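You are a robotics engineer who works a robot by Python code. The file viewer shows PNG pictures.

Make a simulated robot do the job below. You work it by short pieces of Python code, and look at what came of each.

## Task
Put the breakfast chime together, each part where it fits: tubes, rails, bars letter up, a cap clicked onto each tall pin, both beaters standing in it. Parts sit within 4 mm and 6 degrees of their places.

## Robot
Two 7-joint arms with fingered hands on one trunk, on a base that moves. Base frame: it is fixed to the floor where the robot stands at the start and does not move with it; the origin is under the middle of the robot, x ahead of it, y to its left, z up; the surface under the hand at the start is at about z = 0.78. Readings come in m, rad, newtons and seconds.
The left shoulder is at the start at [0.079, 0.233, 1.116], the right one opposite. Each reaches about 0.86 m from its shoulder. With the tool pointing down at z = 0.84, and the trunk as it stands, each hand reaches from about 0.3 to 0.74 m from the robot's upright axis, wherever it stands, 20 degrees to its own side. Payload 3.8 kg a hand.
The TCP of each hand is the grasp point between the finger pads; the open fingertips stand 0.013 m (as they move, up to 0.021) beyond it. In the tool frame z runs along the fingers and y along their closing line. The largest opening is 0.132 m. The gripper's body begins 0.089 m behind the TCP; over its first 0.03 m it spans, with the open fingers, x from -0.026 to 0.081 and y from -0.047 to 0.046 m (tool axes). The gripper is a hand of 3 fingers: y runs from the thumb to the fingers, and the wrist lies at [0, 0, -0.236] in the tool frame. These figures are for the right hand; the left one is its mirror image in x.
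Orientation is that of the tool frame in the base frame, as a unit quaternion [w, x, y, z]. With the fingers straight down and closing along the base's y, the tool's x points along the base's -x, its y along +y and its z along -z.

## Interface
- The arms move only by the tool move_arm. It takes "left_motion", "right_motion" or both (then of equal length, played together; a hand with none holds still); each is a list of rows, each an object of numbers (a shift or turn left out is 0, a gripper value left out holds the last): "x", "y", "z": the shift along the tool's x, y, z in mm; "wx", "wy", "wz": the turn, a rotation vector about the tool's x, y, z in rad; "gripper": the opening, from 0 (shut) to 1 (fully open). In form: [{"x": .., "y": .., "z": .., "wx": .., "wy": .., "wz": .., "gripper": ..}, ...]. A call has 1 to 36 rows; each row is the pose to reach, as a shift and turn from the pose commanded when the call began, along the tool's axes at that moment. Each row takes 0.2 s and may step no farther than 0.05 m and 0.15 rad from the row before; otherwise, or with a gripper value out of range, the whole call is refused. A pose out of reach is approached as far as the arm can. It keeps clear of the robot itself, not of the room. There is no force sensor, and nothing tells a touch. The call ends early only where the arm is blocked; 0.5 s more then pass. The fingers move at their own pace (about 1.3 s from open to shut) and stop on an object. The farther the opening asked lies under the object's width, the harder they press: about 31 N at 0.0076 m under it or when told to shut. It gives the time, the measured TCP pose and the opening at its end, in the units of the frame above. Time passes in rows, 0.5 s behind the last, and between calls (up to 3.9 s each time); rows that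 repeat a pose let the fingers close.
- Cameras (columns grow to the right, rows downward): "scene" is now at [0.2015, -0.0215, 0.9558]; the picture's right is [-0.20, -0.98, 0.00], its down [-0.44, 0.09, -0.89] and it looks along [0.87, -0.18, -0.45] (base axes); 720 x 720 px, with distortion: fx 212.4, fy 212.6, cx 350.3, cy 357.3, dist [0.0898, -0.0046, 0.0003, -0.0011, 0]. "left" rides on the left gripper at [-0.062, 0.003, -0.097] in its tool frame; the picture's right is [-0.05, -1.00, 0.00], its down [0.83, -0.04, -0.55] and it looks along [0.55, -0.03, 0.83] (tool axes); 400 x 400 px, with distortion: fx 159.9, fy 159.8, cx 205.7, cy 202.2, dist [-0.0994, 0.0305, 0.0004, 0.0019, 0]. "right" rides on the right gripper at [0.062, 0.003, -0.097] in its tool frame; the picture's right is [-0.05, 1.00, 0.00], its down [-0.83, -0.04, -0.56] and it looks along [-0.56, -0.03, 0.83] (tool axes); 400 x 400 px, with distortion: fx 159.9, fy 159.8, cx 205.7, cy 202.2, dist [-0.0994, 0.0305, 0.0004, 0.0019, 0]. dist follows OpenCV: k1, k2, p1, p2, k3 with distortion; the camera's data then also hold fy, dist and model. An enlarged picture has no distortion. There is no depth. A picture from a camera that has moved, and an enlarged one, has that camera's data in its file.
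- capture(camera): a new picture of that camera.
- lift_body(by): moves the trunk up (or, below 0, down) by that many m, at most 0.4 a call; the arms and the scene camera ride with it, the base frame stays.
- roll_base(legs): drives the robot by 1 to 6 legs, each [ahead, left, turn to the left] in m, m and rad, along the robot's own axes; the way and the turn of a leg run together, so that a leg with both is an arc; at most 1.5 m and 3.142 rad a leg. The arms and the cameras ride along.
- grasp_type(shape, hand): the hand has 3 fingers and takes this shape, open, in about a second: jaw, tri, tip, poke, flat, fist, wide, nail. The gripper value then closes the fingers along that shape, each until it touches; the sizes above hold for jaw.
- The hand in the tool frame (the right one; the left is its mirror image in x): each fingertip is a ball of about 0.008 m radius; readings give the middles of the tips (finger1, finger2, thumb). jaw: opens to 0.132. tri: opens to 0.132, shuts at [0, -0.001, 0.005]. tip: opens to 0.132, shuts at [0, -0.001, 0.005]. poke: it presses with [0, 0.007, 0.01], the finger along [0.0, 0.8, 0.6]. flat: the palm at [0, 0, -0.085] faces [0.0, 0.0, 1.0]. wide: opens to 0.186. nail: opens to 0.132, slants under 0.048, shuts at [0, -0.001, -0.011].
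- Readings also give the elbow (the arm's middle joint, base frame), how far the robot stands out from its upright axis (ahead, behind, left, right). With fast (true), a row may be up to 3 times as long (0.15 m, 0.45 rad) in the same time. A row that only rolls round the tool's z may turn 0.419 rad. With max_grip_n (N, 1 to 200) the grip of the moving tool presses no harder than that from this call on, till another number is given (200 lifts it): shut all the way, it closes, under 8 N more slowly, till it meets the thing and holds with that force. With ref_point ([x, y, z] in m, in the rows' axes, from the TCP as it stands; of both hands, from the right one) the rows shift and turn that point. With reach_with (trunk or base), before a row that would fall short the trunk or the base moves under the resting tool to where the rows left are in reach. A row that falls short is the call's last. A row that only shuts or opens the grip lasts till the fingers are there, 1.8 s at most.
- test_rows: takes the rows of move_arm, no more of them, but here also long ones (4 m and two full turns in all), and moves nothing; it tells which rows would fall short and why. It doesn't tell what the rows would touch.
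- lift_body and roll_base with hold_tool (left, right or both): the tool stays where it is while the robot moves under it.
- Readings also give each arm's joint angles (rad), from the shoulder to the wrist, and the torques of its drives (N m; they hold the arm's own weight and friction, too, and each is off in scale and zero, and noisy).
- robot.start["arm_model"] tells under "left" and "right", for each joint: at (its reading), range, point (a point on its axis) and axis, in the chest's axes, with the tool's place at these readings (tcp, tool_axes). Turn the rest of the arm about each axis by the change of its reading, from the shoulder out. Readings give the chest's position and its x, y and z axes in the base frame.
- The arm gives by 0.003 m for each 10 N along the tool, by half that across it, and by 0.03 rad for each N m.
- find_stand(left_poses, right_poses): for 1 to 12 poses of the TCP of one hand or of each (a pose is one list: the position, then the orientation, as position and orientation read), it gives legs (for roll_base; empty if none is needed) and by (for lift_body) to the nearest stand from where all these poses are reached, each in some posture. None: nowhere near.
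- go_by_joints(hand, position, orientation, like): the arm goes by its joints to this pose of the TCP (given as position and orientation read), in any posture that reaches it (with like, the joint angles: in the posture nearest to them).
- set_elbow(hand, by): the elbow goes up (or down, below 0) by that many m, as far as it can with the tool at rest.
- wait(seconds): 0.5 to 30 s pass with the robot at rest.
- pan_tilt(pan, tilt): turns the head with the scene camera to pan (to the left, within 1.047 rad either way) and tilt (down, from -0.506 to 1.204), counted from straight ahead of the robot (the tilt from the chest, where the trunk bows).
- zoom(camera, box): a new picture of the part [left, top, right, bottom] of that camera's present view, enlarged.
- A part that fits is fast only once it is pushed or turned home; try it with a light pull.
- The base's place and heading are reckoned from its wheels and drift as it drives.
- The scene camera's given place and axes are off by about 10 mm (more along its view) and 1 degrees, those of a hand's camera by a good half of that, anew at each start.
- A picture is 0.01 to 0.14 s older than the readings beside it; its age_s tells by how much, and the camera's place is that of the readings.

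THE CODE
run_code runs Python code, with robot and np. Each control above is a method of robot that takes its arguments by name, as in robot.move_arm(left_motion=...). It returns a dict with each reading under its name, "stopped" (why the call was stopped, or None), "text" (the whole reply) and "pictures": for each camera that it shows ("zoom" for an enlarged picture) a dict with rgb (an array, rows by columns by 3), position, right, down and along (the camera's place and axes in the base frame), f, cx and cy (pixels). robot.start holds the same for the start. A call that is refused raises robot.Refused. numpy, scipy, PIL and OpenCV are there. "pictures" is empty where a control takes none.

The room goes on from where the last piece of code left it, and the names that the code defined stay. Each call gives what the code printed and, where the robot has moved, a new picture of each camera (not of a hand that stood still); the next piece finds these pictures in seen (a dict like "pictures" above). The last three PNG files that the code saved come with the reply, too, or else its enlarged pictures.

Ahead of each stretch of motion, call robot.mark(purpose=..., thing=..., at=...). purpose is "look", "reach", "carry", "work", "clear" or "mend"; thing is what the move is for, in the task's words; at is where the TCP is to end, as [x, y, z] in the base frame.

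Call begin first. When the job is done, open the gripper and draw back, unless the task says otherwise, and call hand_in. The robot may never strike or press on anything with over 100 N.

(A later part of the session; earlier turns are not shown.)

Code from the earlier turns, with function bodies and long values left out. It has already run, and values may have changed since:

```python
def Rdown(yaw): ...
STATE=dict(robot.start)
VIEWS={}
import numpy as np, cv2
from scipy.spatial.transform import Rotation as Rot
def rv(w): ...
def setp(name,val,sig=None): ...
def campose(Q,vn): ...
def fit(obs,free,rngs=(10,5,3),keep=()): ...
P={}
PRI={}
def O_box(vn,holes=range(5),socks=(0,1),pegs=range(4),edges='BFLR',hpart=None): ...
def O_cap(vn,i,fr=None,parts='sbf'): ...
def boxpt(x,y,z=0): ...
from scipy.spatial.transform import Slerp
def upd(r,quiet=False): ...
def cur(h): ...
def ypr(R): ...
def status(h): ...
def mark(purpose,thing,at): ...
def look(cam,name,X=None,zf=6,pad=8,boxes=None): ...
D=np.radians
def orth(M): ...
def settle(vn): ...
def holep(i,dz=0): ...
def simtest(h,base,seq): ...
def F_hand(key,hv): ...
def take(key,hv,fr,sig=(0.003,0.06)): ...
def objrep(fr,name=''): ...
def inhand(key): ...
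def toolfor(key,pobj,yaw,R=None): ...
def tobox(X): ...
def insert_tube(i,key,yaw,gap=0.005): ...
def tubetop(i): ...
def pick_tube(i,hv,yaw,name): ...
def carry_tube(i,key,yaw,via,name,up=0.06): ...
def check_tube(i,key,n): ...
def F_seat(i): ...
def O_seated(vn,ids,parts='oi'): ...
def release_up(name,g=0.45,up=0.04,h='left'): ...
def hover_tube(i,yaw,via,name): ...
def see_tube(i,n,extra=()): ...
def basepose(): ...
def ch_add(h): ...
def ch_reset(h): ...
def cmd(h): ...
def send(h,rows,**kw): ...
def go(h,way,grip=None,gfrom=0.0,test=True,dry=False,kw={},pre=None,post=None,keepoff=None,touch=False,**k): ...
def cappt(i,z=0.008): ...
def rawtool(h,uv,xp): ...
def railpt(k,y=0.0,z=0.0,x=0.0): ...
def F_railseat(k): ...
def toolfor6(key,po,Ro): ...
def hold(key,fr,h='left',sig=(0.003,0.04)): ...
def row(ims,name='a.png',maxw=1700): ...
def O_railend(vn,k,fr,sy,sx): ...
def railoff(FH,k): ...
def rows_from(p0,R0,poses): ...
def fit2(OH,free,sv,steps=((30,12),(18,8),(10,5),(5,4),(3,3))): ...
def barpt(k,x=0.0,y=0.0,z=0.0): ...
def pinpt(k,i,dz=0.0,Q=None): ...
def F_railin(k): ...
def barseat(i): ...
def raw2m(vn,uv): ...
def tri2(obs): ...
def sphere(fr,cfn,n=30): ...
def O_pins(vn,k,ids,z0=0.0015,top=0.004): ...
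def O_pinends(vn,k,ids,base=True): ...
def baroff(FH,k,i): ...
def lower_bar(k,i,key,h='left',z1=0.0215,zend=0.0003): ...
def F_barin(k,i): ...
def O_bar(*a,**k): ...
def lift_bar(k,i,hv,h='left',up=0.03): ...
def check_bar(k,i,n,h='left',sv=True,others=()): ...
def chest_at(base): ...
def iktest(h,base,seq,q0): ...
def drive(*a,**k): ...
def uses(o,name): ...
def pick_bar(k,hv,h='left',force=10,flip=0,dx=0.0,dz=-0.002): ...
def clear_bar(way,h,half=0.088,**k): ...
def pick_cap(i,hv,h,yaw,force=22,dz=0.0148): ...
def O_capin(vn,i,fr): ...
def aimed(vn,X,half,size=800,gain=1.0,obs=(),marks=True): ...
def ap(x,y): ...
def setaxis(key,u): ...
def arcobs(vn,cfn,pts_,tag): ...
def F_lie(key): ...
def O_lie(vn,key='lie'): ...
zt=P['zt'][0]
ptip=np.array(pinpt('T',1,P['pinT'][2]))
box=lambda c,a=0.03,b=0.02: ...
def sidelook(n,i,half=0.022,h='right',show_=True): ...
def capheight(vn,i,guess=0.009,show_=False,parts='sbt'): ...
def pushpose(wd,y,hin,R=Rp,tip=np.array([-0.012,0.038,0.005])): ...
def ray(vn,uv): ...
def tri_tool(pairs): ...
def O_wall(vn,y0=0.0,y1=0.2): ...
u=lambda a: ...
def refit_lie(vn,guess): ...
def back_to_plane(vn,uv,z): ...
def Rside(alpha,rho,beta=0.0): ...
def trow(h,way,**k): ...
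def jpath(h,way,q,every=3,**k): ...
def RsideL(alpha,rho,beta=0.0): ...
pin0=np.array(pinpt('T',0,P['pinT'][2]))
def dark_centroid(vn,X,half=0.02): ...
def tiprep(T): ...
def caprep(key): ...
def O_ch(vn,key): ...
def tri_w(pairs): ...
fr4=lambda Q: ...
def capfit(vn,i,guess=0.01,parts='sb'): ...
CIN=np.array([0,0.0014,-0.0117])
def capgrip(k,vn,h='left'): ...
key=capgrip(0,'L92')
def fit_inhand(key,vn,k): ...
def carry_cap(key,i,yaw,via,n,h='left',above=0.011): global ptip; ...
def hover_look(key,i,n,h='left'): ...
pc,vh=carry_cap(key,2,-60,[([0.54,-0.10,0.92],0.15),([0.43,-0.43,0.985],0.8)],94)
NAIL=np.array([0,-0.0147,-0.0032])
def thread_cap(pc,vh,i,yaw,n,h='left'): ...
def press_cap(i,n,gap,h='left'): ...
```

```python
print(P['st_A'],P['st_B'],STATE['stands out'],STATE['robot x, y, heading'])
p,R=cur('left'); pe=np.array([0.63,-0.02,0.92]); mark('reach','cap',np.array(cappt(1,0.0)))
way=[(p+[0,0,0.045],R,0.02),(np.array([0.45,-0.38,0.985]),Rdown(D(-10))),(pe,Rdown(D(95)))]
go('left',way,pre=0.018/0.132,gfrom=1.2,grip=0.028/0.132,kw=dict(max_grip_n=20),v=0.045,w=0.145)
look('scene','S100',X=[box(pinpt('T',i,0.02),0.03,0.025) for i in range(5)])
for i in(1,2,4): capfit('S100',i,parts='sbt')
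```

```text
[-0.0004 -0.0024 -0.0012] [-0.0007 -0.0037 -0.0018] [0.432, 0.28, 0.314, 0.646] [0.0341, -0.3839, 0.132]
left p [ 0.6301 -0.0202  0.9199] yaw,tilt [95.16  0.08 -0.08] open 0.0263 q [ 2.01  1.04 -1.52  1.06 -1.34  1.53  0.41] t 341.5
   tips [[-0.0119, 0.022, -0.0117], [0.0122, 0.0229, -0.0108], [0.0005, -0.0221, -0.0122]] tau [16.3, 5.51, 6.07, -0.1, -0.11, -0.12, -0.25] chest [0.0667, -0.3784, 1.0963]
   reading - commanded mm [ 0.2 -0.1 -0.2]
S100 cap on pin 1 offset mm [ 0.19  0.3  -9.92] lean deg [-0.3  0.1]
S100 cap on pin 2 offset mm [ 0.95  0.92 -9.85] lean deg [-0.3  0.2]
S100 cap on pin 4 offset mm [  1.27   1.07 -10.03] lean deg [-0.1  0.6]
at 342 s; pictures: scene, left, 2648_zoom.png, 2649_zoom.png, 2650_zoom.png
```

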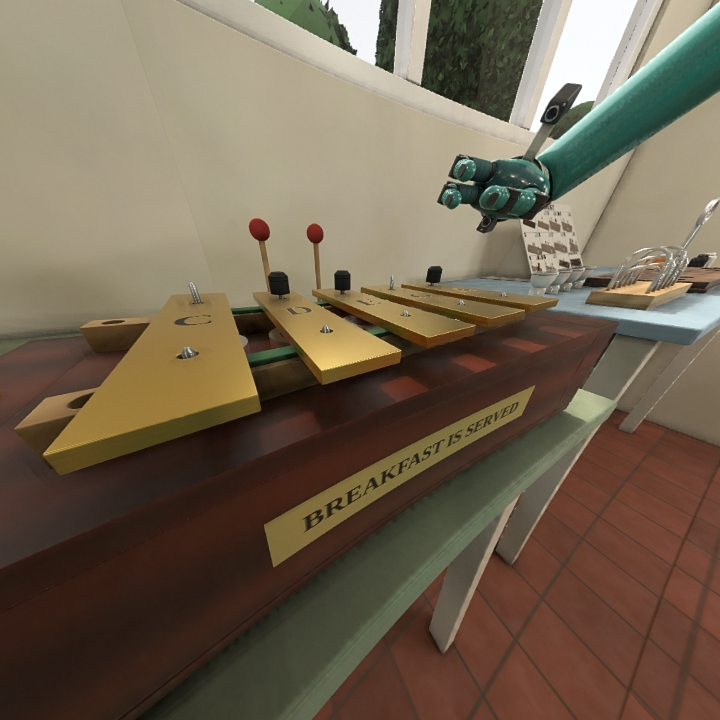

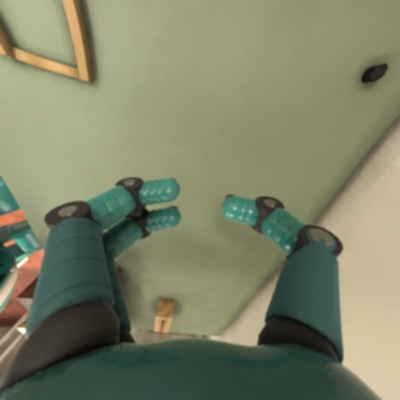

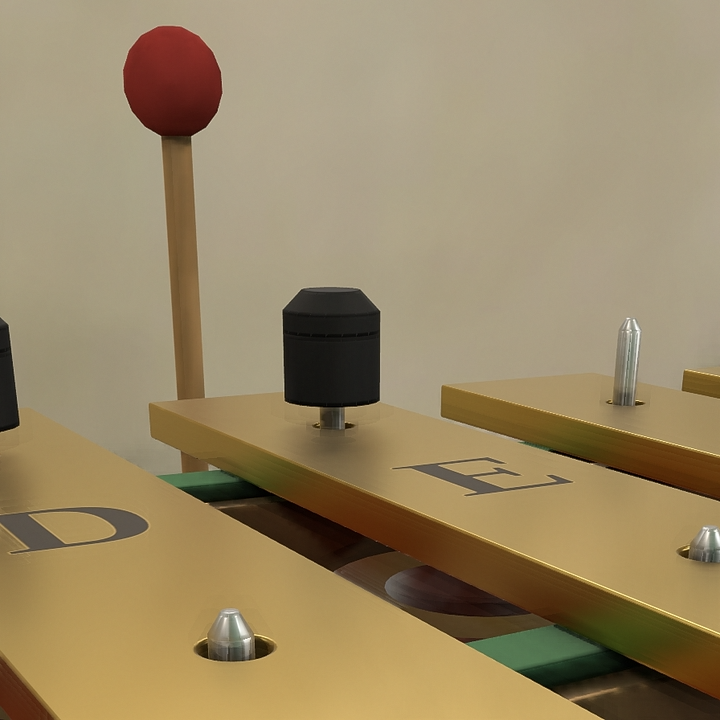

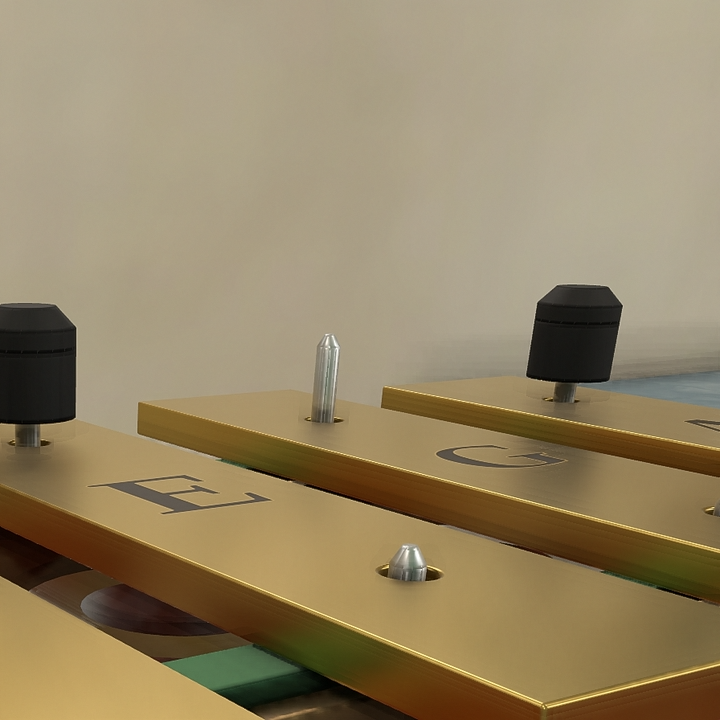

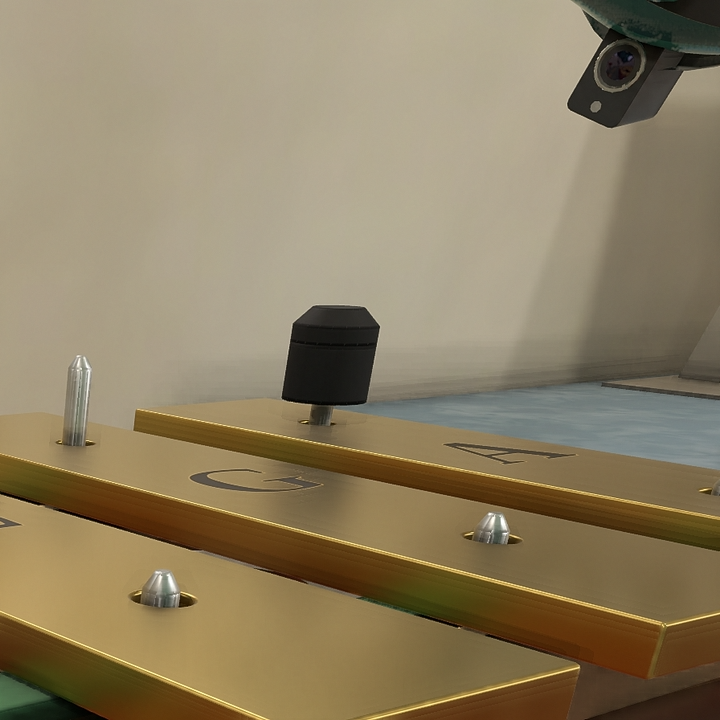

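```python
c1=np.array(cappt(1,0.0)); c2=np.array(cappt(2,0.0)); pin3=np.array(pinpt('T',3,P['pinT'][2]))
base=(0.06,-0.169,D(-45))
iktest('left',base,[([0.63,-0.02,0.92],95),(c1+[0,0,0.05],145),(c1-[0,0,0.003],145),(c1+[-0.05,-0.05,0.15],140),([0.5,-0.3,0.99],120),(pin3+[0,0,0.03],105),(pin3+[0,0,-0.015],105),([0.5,-0.3,0.99],120),(c2+[0,0,0.05],145),(c2-[0,0,0.003],145),(pin0+[0,0,0.05],110),(pin0+[0,0,-0.015],110)],STATE['left_joint angles'])
for k,v in VIEWS.items():
    if k in('S5','S30'): print(k,campose(P,k)[0])
```

```text
     [ 0.63 -0.02  0.92] 95 [ 1.94  2.09 -1.59  2.06 -1.33  1.41  1.1 ] 0.0 [0.45 0.22 1.2 ]
     [0.82  0.101 0.831] 145 [ 1.61  1.7  -1.69  0.99 -1.07  1.24  1.17] 0.0 [0.54 0.14 1.15]
     [0.82  0.101 0.778] 145 [ 1.53  1.62 -1.76  0.94 -0.97  1.12  1.13] 0.0 [0.55 0.12 1.13]
     [0.77  0.051 0.931] 140 [ 1.9   1.89 -1.64  1.37 -1.27  1.47  1.39] 0.0 [0.5  0.17 1.19]
     [ 0.5  -0.3   0.99] 120 [ 2.28  1.29 -1.52  2.04 -1.18  1.51  2.39] 0.0 [ 0.56 -0.01  1.23]
     [ 0.383 -0.604  0.95 ] 105 [ 2.28  0.2  -1.49  0.88 -1.25  1.55  2.06] 0.0 [ 0.42 -0.31  1.18]
     [ 0.383 -0.604  0.905] 105 [ 2.2   0.19 -1.48  0.91 -1.33  1.5   2.08] 0.0 [ 0.43 -0.31  1.15]
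     [ 0.5  -0.3   0.99] 120 [ 2.15  1.28 -1.36  2.04 -1.22  1.58  2.42] 0.0 [ 0.57 -0.01  1.21]
     [0.806 0.19  0.831] 145 [ 1.47  1.77 -1.7   0.87 -0.92  1.23  0.93] 0.0 [0.52 0.16 1.15]
     [0.806 0.19  0.778] 145 [ 1.41  1.68 -1.82  0.82 -0.78  1.11  0.87] 0.0 [0.53 0.15 1.13]
     [ 0.411 -0.438  0.97 ] 110 [ 2.55  0.76 -1.84  1.76 -1.    1.22  2.31] 0.0 [ 0.5  -0.17  1.29]
     [ 0.411 -0.438  0.905] 110 [ 2.24  0.76 -1.62  1.8  -1.29  1.31  2.46] 0.0 [ 0.54 -0.18  1.21]
S5 [ 0.2205 -0.4061  0.9441]
S30 [ 0.2202 -0.4072  0.9415]
at 342 s; pictures: none, as the robot has not moved
```

```python
mark('reach','cap',c1)
r=drive(0.06,-0.169,D(-45),'C',hold='left'); print(r['text'][:200]); status('left'); status('right')
upd(robot.pan_tilt(pan=0.0,tilt=0.471)); 
look('scene','S101',X=[box(pinpt('T',i,0.02),0.03,0.025) for i in range(5)]+[box(pinpt('S',i,0.015),0.03,0.02) for i in range(5)]+[box(boxpt(0,0.188),0.03,0.02),box(boxpt(0.085,0.205),0.03,0.03),box(boxpt(-0.085,0.205),0.03,0.03)])
ob=sum([O_bar('S101','CDEGA'[j],F_barin('CDEGA'[j],j)) for j in range(5)],[])+O_pins('S101','T',[0,3],z0=0.007)
row([aimed('S101',np.array([0.37,-0.5,0.9]),0.12,1100,1.4,obs=ob)])
```

```text
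leg [-0.047  0.223] -0.916
odometry [0.0605, -0.1635, -0.777] t 349.3
clock: 349.3
left_position: [0.629, -0.0112, 0.9208]
left_orientation: [-0.001, 0.739, -0.674, -0.001]
left_opening: 0.0263
left_shape: nail
left_fingertips: [[-0.0119, 0.022, -0.0117], [0.0122, 0.022
left p [ 0.6289 -0.016   0.9208] yaw,tilt [95.16  0.16  0.01] open 0.0263 q [ 1.92  2.32 -1.61  2.12 -1.33  1.42  1.05] t 349.3
   tips [[-0.0119, 0.022, -0.0117], [0.0122, 0.0229, -0.0108], [0.0005, -0.0221, -0.0122]] tau [1.2, 2.07, 6.84, -0.75, -0.02, 0.01, -0.19] chest [0.082, -0.1899, 1.0954]
right p [ 0.015  -0.6463  0.9928] yaw,tilt [-108.58   62.66  -55.71] open 0.0187 q [ 1.81  2.09 -2.03  1.74  0.08  1.64  2.11] t 349.3
   tips [[0.0122, 0.0165, 0.0052], [-0.0125, 0.0163, 0.0055], [-0.0005, -0.0176, 0.0041]] tau [2.42, 0.21, 5.79, -1.31, 0.35, 0.66, -0.07] chest [0.082, -0.1899, 1.0954]
at 351 s; pictures: scene, right, left, a.png
```

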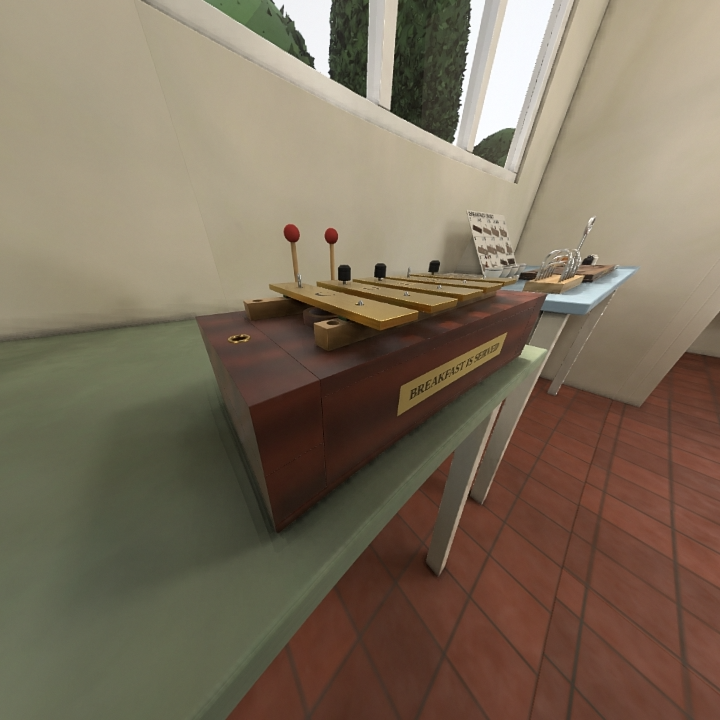

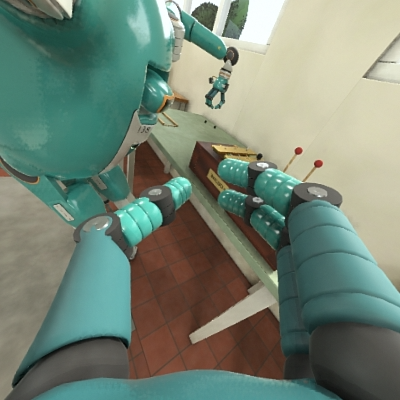

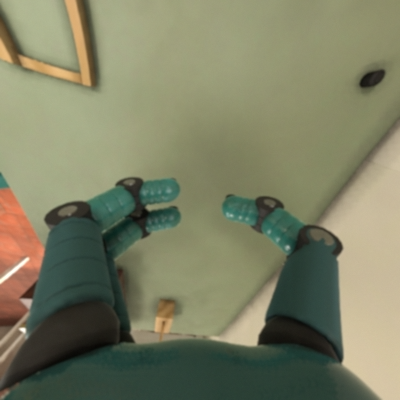

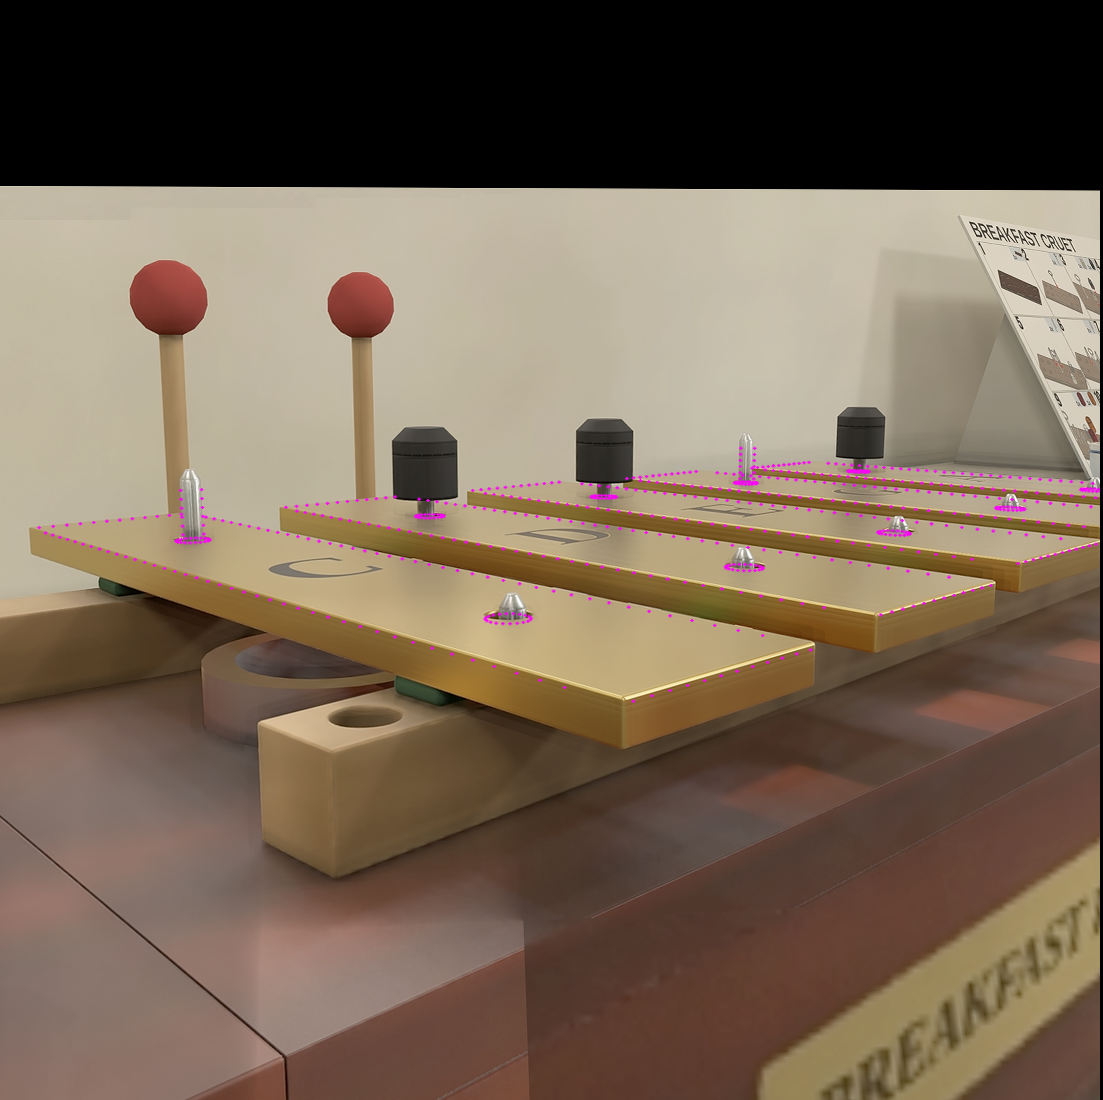

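```python
print({k:(P[k]*1000).round(2) for k in('rinT','rinS','binC','binD','binE','binG','binA')})
def O_capon(vn,i):
    fr=lambda Q:(np.array(pinpt('T',i,Q['pinT'][2]))+[0,0,-0.00995],np.eye(3)); return O_cap(vn,i,fr,parts='sbt')
bars=lambda vn,ids=range(5):sum([O_bar(vn,'CDEGA'[j],F_barin('CDEGA'[j],j)) for j in ids],[])
o101=bars('S101')+O_box('S101')+O_pins('S101','S',[0,1,2],z0=0.0065)
fit(o101,['st_C','v_S101'],(8,4,3)); print(P['st_C']*1000,P['v_S101']*1000)
oT=O_pins('S101','T',[0,3],z0=0.007)+O_pins('S100','T',[0,3],z0=0.007)+sum([O_capon(v,i) for v in('S100','S101') for i in(1,2,4)],[])
o100=bars('S100')+O_box('S100')
for k in('rinT','binC','binD','binE','binG','binA'): setp(k,P[k].copy(),np.maximum(np.array(PRI[k][1])*0+[0.001,0.001,0.01][:len(P[k])] if len(P[k])==3 else PRI[k][1],1e-6))
fit(o101+o100+oT,['st_C','v_S101','v_S100','rinT','binC','binD','binE','binG','binA'],(8,5,3))
print({k:(P[k]*1000).round(2) for k in('rinT','binC','binD','binE','binG','binA','st_C','v_S101','v_S100')})
for i in range(5): print(i,np.array(pinpt('T',i,P['pinT'][2])).round(4))
look('left','L101',zf=3)
row([aimed('S101',np.array([0.39,-0.53,0.91]),0.08,800,1.4,obs=o101+oT),aimed('L101',np.array([0.85,0.05,0.78]),0.15,800,1.4,obs=O_cap('L101',1,parts='sbft'))])
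```

```text
{'rinT': array([-0.59, -0.49,  1.32,  0.05]), 'rinS': array([ 0.16, -0.5 ,  1.39,  0.35]), 'binC': array([0., 0., 0., 0., 0., 0.]), 'binD': array([-0.46, -0.49,  0.01,  2.02,  0.69, -4.6 ]), 'binE': array([ 0.63,  0.12,  0.09,  0.29, -0.71, -9.33]), 'binG': array([0., 0., 0., 0., 0., 0.]), 'binA': array([ 0.26,  0.44, -0.03,  0.92,  0.96, -1.22])}
[ 0.2332 -3.8166 -1.9386] [-0.0004  0.6478  0.3307  1.5823 -0.1916  0.3941]
{'rinT': array([ 0.68, -0.7 , -2.53,  0.05]), 'binC': array([-0.21,  0.63,  0.14, -3.32,  0.04, 11.79]), 'binD': array([-1.21,  0.01,  0.1 , -0.92, -0.51,  8.28]), 'binE': array([-0.27, -0.02,  0.11, -3.48, -0.64, 17.41]), 'binG': array([-0.7 ,  0.54,  0.05, -4.89, -0.33,  9.76]), 'binA': array([-0.64,  1.09,  0.02, -5.89,  0.12,  7.29]), 'st_C': array([ 0.87, -2.49, -4.69]), 'v_S101': array([-0.  ,  0.12,  0.06, -0.16, -0.08,  0.16]), 'v_S100': array([ 0.33, -0.09,  0.44, -0.04, -2.27,  0.59])}
0 [ 0.4129 -0.4387  0.9196]
1 [ 0.4033 -0.494   0.9196]
2 [ 0.3936 -0.5492  0.9196]
3 [ 0.384  -0.6044  0.9196]
4 [ 0.3744 -0.6596  0.9196]
at 351 s; pictures: a.png
```

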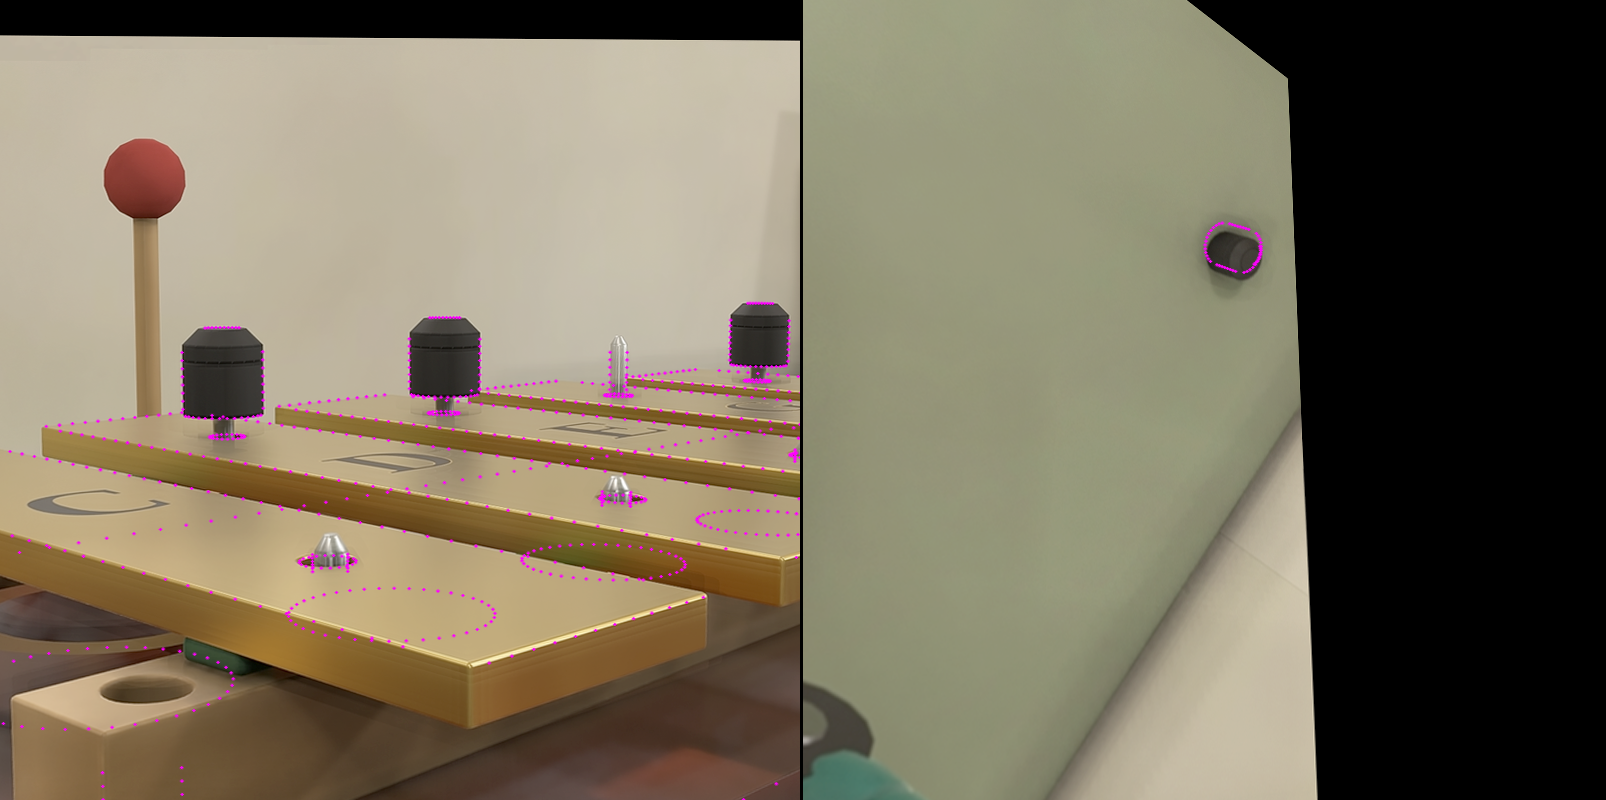

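```python
w1=back_to_plane('L101',ap(497,410),zt); w2=back_to_plane('L101',ap(242,798),zt); print(w1,w2)
o=O_cap('L101',1,parts='sbft'); setp('k1',P['k1'].copy(),[0.005,0.005]); fit(o,['k1'],(12,8,4,3)); print(P['k1'])
wd=(w1-w2)/np.linalg.norm(w1-w2); wn=np.array([wd[1],-wd[0],0]); print('wall normal',wn,'dist k1',(w1-np.array(cappt(1,0)))@wn,'k2',(w1-np.array(cappt(2,0)))@wn)
def approach_cap(k,yaw,via,n,h='left',**kw):
    c=np.array(cappt(k,0.009)); Rg=Rdown(D(yaw))@rv([-0.025,0,0]); pg=c+[0,0,0.0003]-Rg@CIN
    mark('reach','cap',pg); go(h,via+[(pg+[0,0,0.06],Rg,0.03),(pg+[0,0,0.026],Rg,0.015)],blend=0.04,**kw)
    vn='L%d'%n; look(h,vn,X=[box(c,0.035,0.02)]); o=O_cap(vn,k,parts='sbft'); setp('k%d'%k,P['k%d'%k].copy(),[0.005,0.005]); fit(o,['k%d'%k],(24,12,6,4,3))
    c=np.array(cappt(k,0.009)); p,R=cur(h); print(P['k%d'%k],'cap in tool',(R.T@(c-p)*1000).round(1))
    row([aimed(vn,c+[0,0,0.01],0.04,800,1.8,obs=o)]); return Rg
Rg=approach_cap(1,150,[],102)
```

```text
[0.8998 0.0663 0.7808] [ 0.8794 -0.1174  0.7808]
[0.8225 0.099 ]
wall normal [ 0.9939 -0.1104  0.    ] dist k1 0.08040698462013504 k2 0.10711708913274413
left p [0.8223 0.0999 0.8035] yaw,tilt [149.93  -1.18   0.91] open 0.0263 q [ 1.62  1.83 -1.95  1.02 -0.84  1.11  1.15] t 353.8
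   tips [[-0.0119, 0.022, -0.0117], [0.0122, 0.0229, -0.0108], [0.0005, -0.0221, -0.0122]] tau [5.16, 7.99, 4.63, -3.03, 0.11, 0.0, -0.24] chest [0.0823, -0.1905, 1.0963]
   reading - commanded mm [-0.3  0.  -0.2]
[0.8222 0.0996] cap in tool [ 0.1  0.  13.7]
at 354 s; pictures: scene, left, a.png
```

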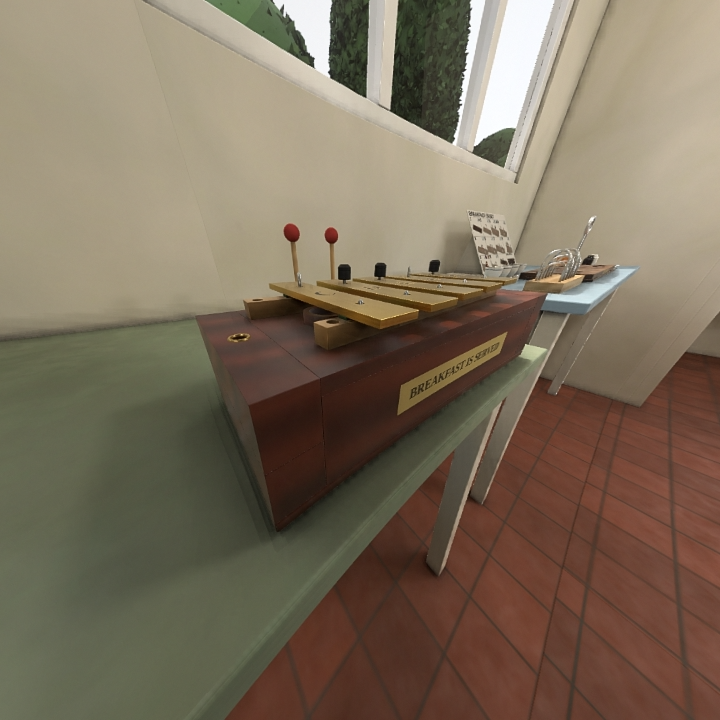

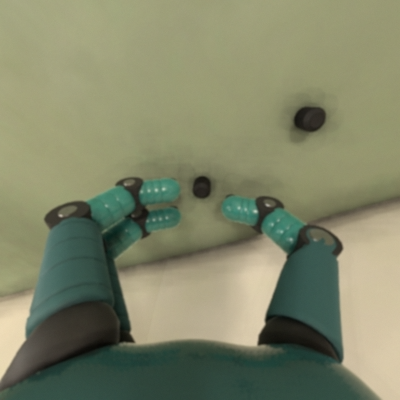

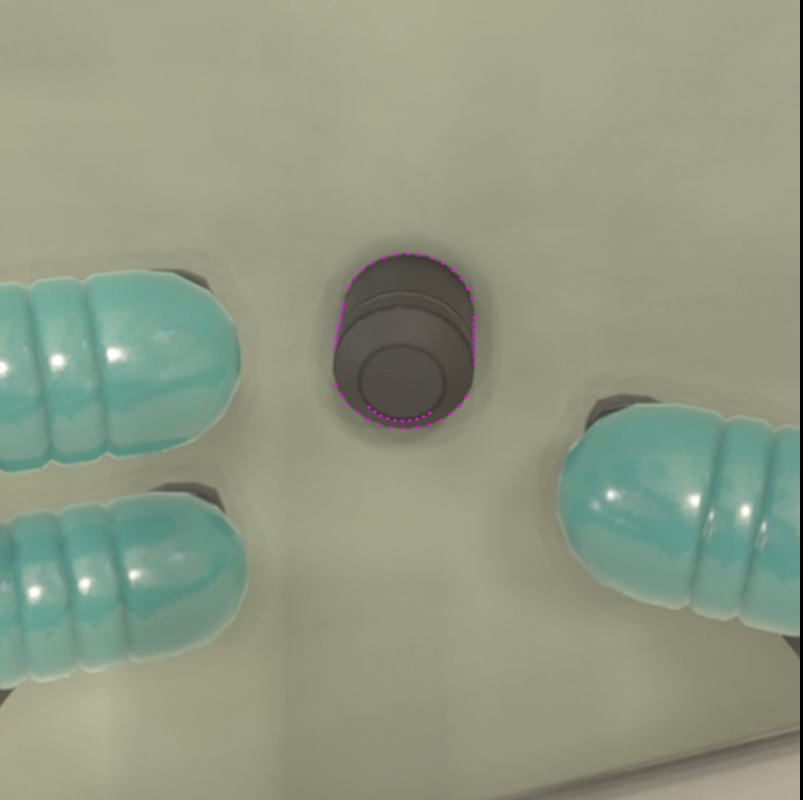

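```python
look('left','L103',X=[box(cappt(2,0.008),0.025,0.015)]); setp('k2',P['k2'].copy(),[0.005,0.005]); o=O_cap('L103',2,parts='sbft'); fit(o,['k2'],(30,16,8,4,3)); print(P['k2']); im0=aimed('L103',cappt(2,0.008),0.025,560,1.8,obs=o)
CIN=np.array([0,0.0024,-0.0117])
def pinch_cap(k,Rg,n,i,h='left'):
    c=np.array(cappt(k,0.009)); pg=c+[0,0,0.0003]-Rg@CIN
    go(h,[(pg+[0,0,0.008],Rg,0.012),(pg,Rg,0.006)],blend=0.004,post=0.0042/0.132,kw=dict(max_grip_n=5))
    key='h_k%d'%k; hold(key,lambda Q:(np.array(cappt(k,0.0)),np.eye(3)),h)
    assert 0.003<STATE[h+'_opening']<0.013
    p,R=cur(h); mark('carry','cap',pinpt('T',i,P['pinT'][2])); go(h,[(p+[0,0,0.02],R,0.008)])
    vn='L%d'%n; look(h,vn,X=[box(c+[0,0,0.02],0.03,0.015)]); o=fit_inhand(key,vn,k)
    return key,aimed(vn,c+[0,0,0.02],0.025,560,1.8,obs=o)
key,im=pinch_cap(1,Rg,104,3); row([im0,im])
```

```text
[0.8079 0.1886]
left p [0.8232 0.1034 0.7784] yaw,tilt [149.93  -1.18   0.91] open 0.0068 q [ 1.54  1.78 -1.97  0.99 -0.76  1.06  1.1 ] t 356.6
   tips [[-0.0119, 0.01, -0.0109], [0.0124, 0.0087, -0.0123], [0.0003, -0.0132, -0.0129]] tau [5.29, 9.39, 4.11, -2.74, -0.01, -0.02, -0.18] chest [0.0823, -0.1905, 1.0963]
   reading - commanded mm [-0.1  1.4 -0.1]
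left p [0.8227 0.1016 0.7985] yaw,tilt [150.08  -1.24   0.69] open 0.005 q [ 1.58  1.82 -1.94  1.01 -0.82  1.1   1.13] t 357.8
   tips [[-0.0115, 0.0089, -0.0112], [0.0118, 0.0095, -0.0114], [0.0003, -0.0125, -0.0121]] tau [5.68, 9.2, 4.72, -2.91, -0.07, 0.04, -0.23] chest [0.0823, -0.1905, 1.0963]
   reading - commanded mm [-0.4 -0.3 -0. ]
h_k1 bottom mm [-0.3  1.3 -2.1] middle [ -0.2   2.  -10.1] axis [ 0.017  0.087 -0.996] rho 78.8 towards wrist 84.9
at 358 s; pictures: scene, left, a.png
```

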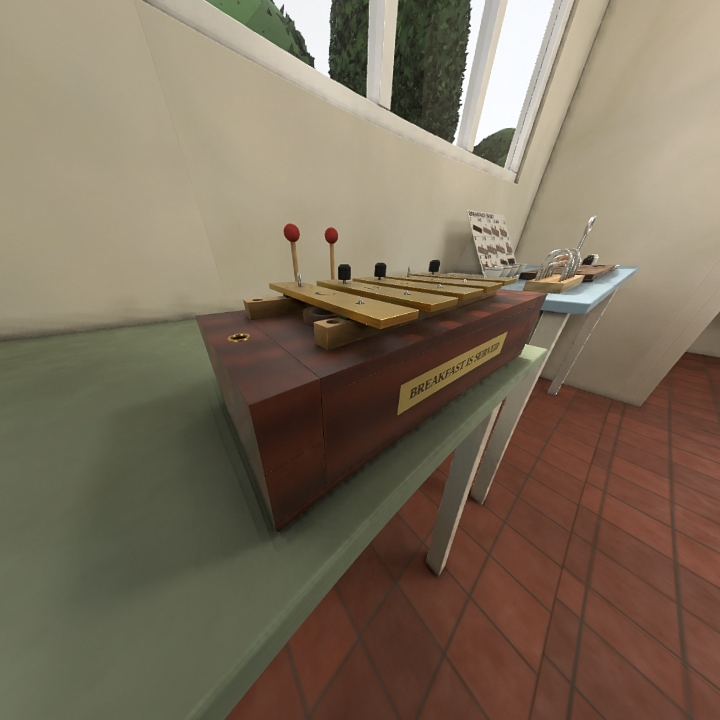

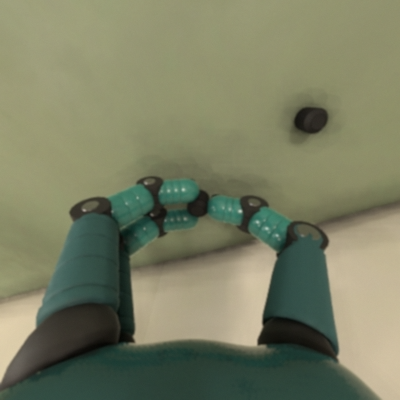

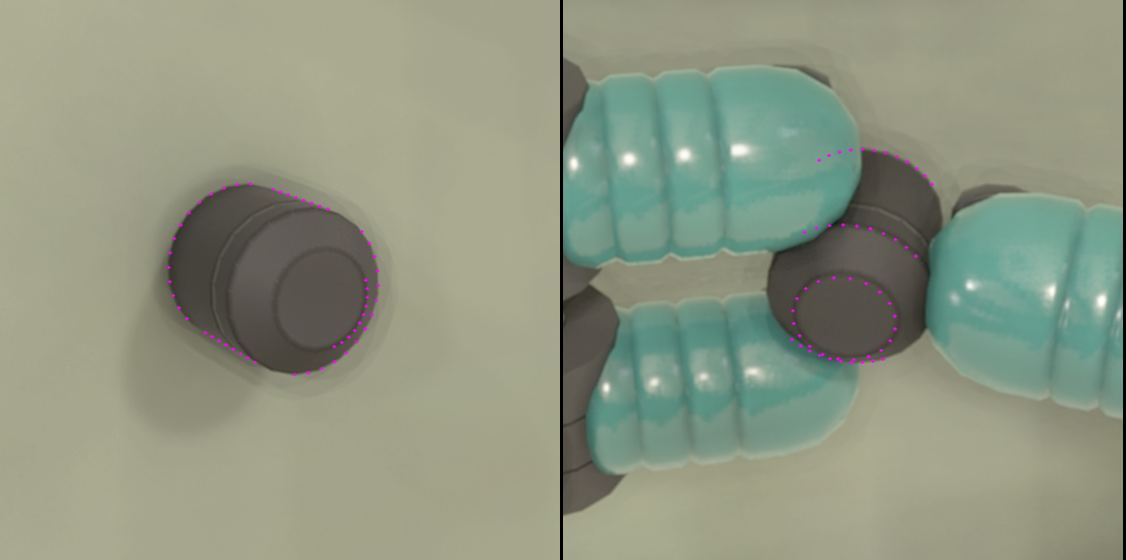

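```python
def hover_look(key,i,n,h='left'):
    global ptip
    vh,vs=h[0].upper()+str(n),'S%d'%n; nb=[j for j in(i-1,i,i+1) if 0<=j<5]
    look(h,vh,X=[box(ptip+[0,0,0.005],0.04,0.03)]+[box(pinpt('T',j,0.02),0.028) for j in nb]+[box(pinpt('S',i,0.015),0.025)])
    look('scene',vs,X=[box(ptip+[0,0,0.005],0.07,0.03),box(pinpt('S',i,0.015),0.03)])
    capped=[j for j in nb if j in CAPPED]
    ob=bars(vh,nb)+O_pins(vh,'T',[i],z0=0.007)+sum([O_capon(vh,j) for j in capped],[])
    os_=O_pins(vs,'T',[i],z0=0.007)+bars(vs,[i])+sum([O_capon(vs,j) for j in capped],[])
    fr=F_hand(key,vh); oc=O_capin(vh,0,fr)+O_cap(vs,0,fr,parts='sb')
    fit(ob+os_,['v_'+vh,'v_'+vs],(12,8,4,3)); setp(key,P[key].copy(),[0.0015]*3+[0.05,0.05,0.001]); setp('rinT',P['rinT'].copy(),[0.0006,0.0006,0.003,0.0001])
    fit(ob+os_+oc,['v_'+vh,'v_'+vs,key,'rinT'],(12,8,4,3)); ptip=np.array(pinpt('T',i,P['pinT'][2]))
    print(P['v_'+vh]*1000,P['v_'+vs]*1000,P['rinT']*1000); caprep(key); pc,Rc=fr(P); print('cap-pin mm',((pc-ptip)*1000).round(2),'lean',np.degrees(Rc[:2,2]).round(1))
    row([aimed(vh,ptip+[0,0,0.008],0.03,800,2.2,obs=ob+oc),aimed(vs,ptip+[0,0,0.008],0.028,800,2.2,obs=os_+oc)]); return pc,vh
CAPPED=[1,2,4]
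pc,vh=carry_cap(key,3,125,[([0.77,0.05,0.91],0.1),([0.46,-0.39,0.985],0.85)],105)
```

```text
to [ 0.3851 -0.6041  0.9283] [125.   -3.7   3.5]
left p [ 0.3851 -0.6053  0.9287] yaw,tilt [124.91  -3.73   3.25] open 0.0051 q [ 2.2   0.47 -1.47  1.19 -1.28  1.44  2.56] t 363.7
   tips [[-0.0115, 0.0089, -0.0112], [0.0118, 0.0095, -0.0114], [0.0003, -0.0125, -0.0121]] tau [17.51, 6.18, 6.69, -0.3, -0.01, -0.2, -0.15] chest [0.0824, -0.1906, 1.0959]
   reading - commanded mm [-0.2 -0.8  0.2]
[ 1.3958 -0.5145  0.4972  1.3027 -2.7216  0.5914] [-0.8033  0.098  -0.1091 -0.6562  0.3813  0.0517] [ 0.7669 -0.1109 -2.4062  0.0546]
h_k1 bottom mm [-0.5  1.9 -2.7] middle [ -0.2   2.3 -10.7] axis [ 0.034  0.043 -0.999] rho 52.0 towards wrist 86.9
cap-pin mm [-0.23 -1.04 11.77] lean [2.5 0.8]
at 364 s; pictures: scene, left, a.png
```

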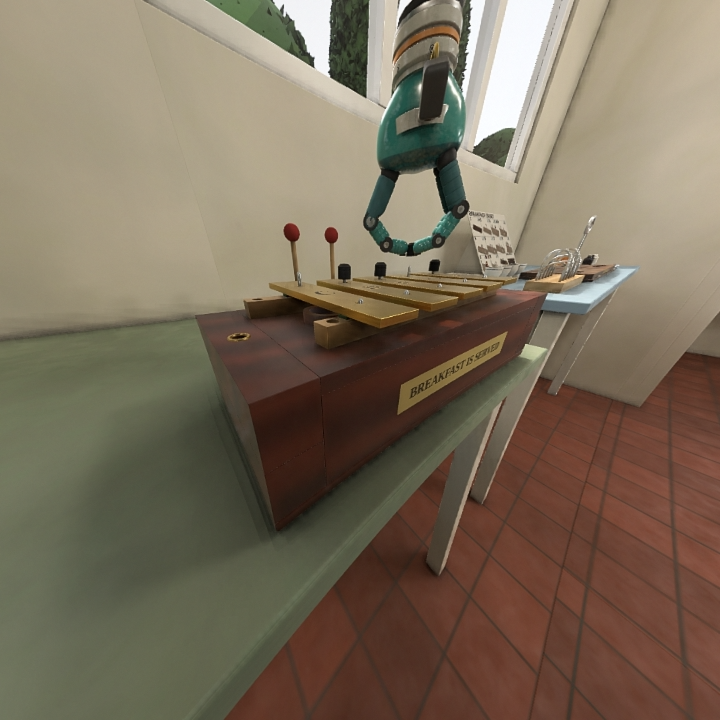

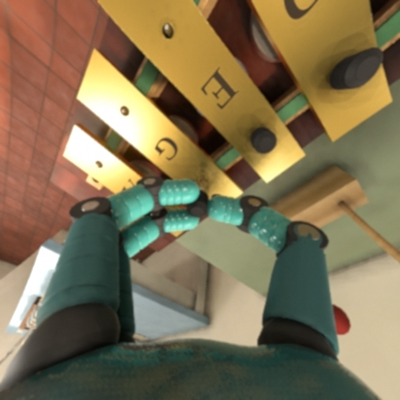

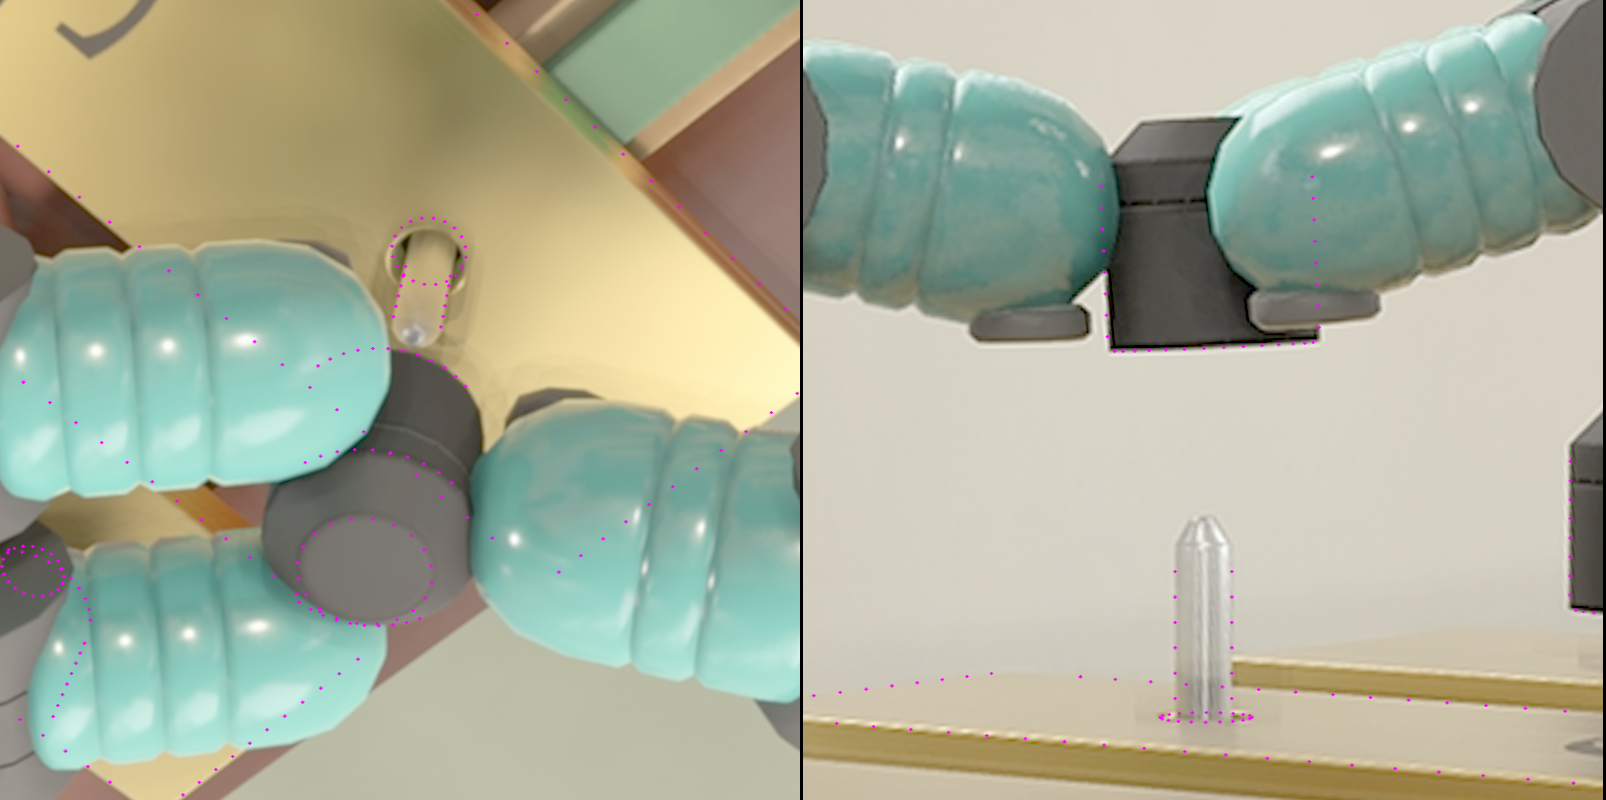

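```python
aimed('L105',ptip+[0,0,0.008],0.03,800); ua=ap(413,335); aimed('S105',ptip+[0,0,0.008],0.028,800); ub=ap(401,517)
t_=tri_w([('L105',ua),('S105',ub)]); print('tip - model',((t_-ptip)*1000).round(2))
ptip=np.r_[t_[:2],ptip[2]]
ph=thread_cap(pc,vh,3,125,106)
```

```text
tip - model [-0.53  0.84 -0.14]
left p [ 0.3853 -0.6035  0.9078] yaw,tilt [124.91  -3.73   3.25] open 0.0051 q [ 2.17  0.47 -1.49  1.22 -1.31  1.4   2.57] t 365.1
   tips [[-0.0115, 0.0089, -0.0112], [0.0118, 0.0095, -0.0114], [0.0003, -0.0125, -0.0121]] tau [16.95, 6.06, 6.37, -0.06, 0.02, -0.05, -0.14] chest [0.0824, -0.1906, 1.0959]
   reading - commanded mm [ 0.3 -0.9  0.5]
S106 cap on pin 3 offset mm [ 0.04  0.1  -8.71] lean deg [1.3 0.4]
offset cmd-true [-0.3 -0.1 -0. ]
left p [ 0.3718 -0.6115  0.9269] yaw,tilt [125.06  -0.9    1.25] open 0.0136 q [ 2.22  0.38 -1.49  1.09 -1.28  1.49  2.56] t 367.4
   tips [[-0.012, 0.0153, -0.0105], [0.012, 0.0145, -0.0114], [-0.0007, -0.0163, -0.0117]] tau [18.06, 5.7, 6.4, -0.9, 0.03, -0.04, -0.24] chest [0.0824, -0.1905, 1.0959]
   reading - commanded mm [0.3 0.1 0.2]
S107 cap on pin 3 offset mm [ 0.07  0.13 -8.75] lean deg [-0.3  0.3]
at 367 s; pictures: scene, left, a.png
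```

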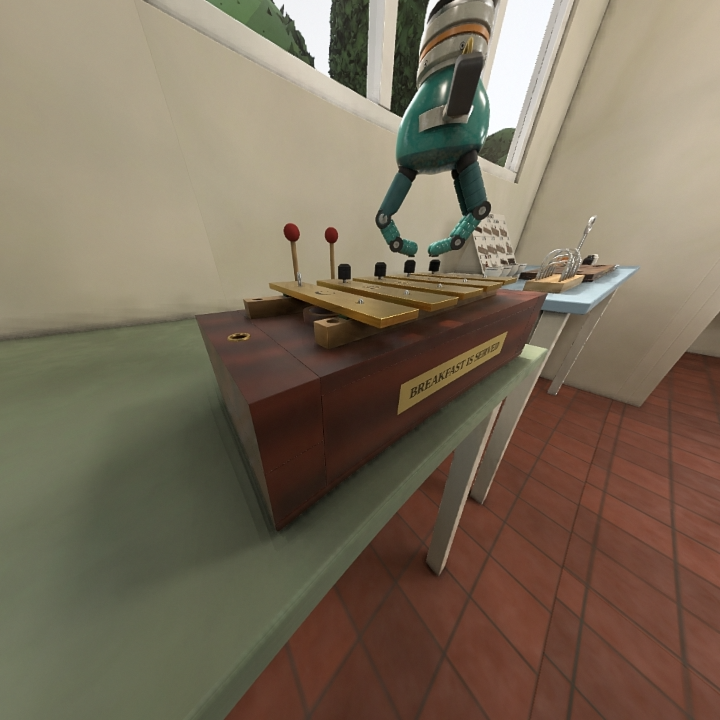

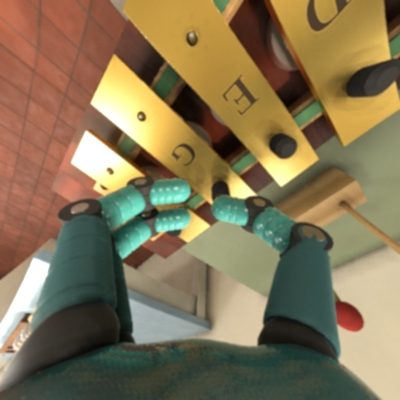

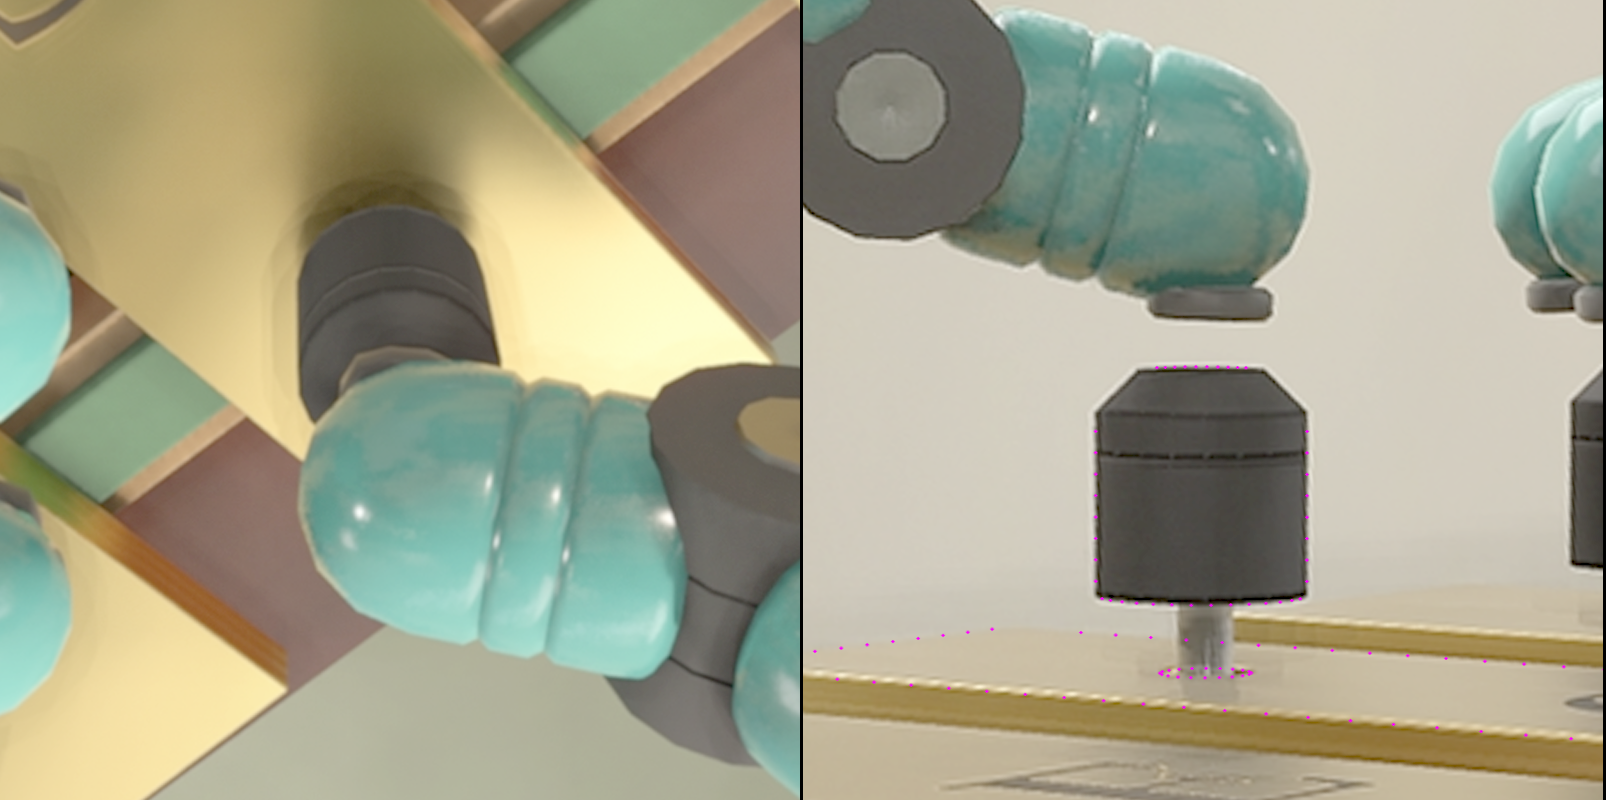

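```python
press_cap(3,108,0.0035)
```

```text
left p [ 0.3731 -0.6118  0.9201] yaw,tilt [125.06  -1.17   0.74] open 0.0149 q [ 2.21  0.38 -1.5   1.1  -1.29  1.48  2.56] t 368.9
   tips [[-0.012, 0.0153, -0.0105], [0.012, 0.0145, -0.0114], [-0.0001, -0.0156, -0.0148]] tau [13.3, 3.6, 4.53, 0.33, 0.28, -0.51, -0.18] chest [0.0831, -0.1896, 1.0946]
   reading - commanded mm [ 1.6 -0.1  5.1]
S108 cap on pin 3 offset mm [-0.11  0.02 -9.88] lean deg [-0.4  0.7]
left p [ 0.3849 -0.6023  0.9071] yaw,tilt [125.06  -1.06   1.2 ] open 0.0081 q [ 2.18  0.43 -1.51  1.16 -1.31  1.46  2.56] t 371.4
   tips [[-0.0124, 0.0098, -0.0112], [0.0124, 0.0121, -0.0108], [0.0009, -0.0132, -0.0133]] tau [17.74, 6.05, 7.1, -0.31, 0.13, -0.27, -0.22] chest [0.0833, -0.1887, 1.096]
   reading - commanded mm [0.3 0.2 0.2]
S109 cap on pin 3 offset mm [-0.2  -0.12 -9.97] lean deg [-0.  -0.2]
left p [ 0.3849 -0.6024  0.9075] yaw,tilt [125.06  -0.95   1.15] open 0.0061 q [ 2.18  0.43 -1.51  1.16 -1.3   1.46  2.56] t 372.2
   tips [[-0.0124, 0.0098, -0.0112], [0.012, 0.0113, -0.0106], [-0.0001, -0.0111, -0.0122]] tau [19.16, 6.11, 7.34, -0.65, 0.07, -0.13, -0.19] chest [0.0832, -0.1889, 1.096]
   reading - commanded mm [ 0.3  0.1 -1.4]
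S110 cap on pin 3 offset mm [-0.25 -0.15 -9.98] lean deg [-0.2 -0.3]
at 372 s; pictures: scene, left, a.png
```

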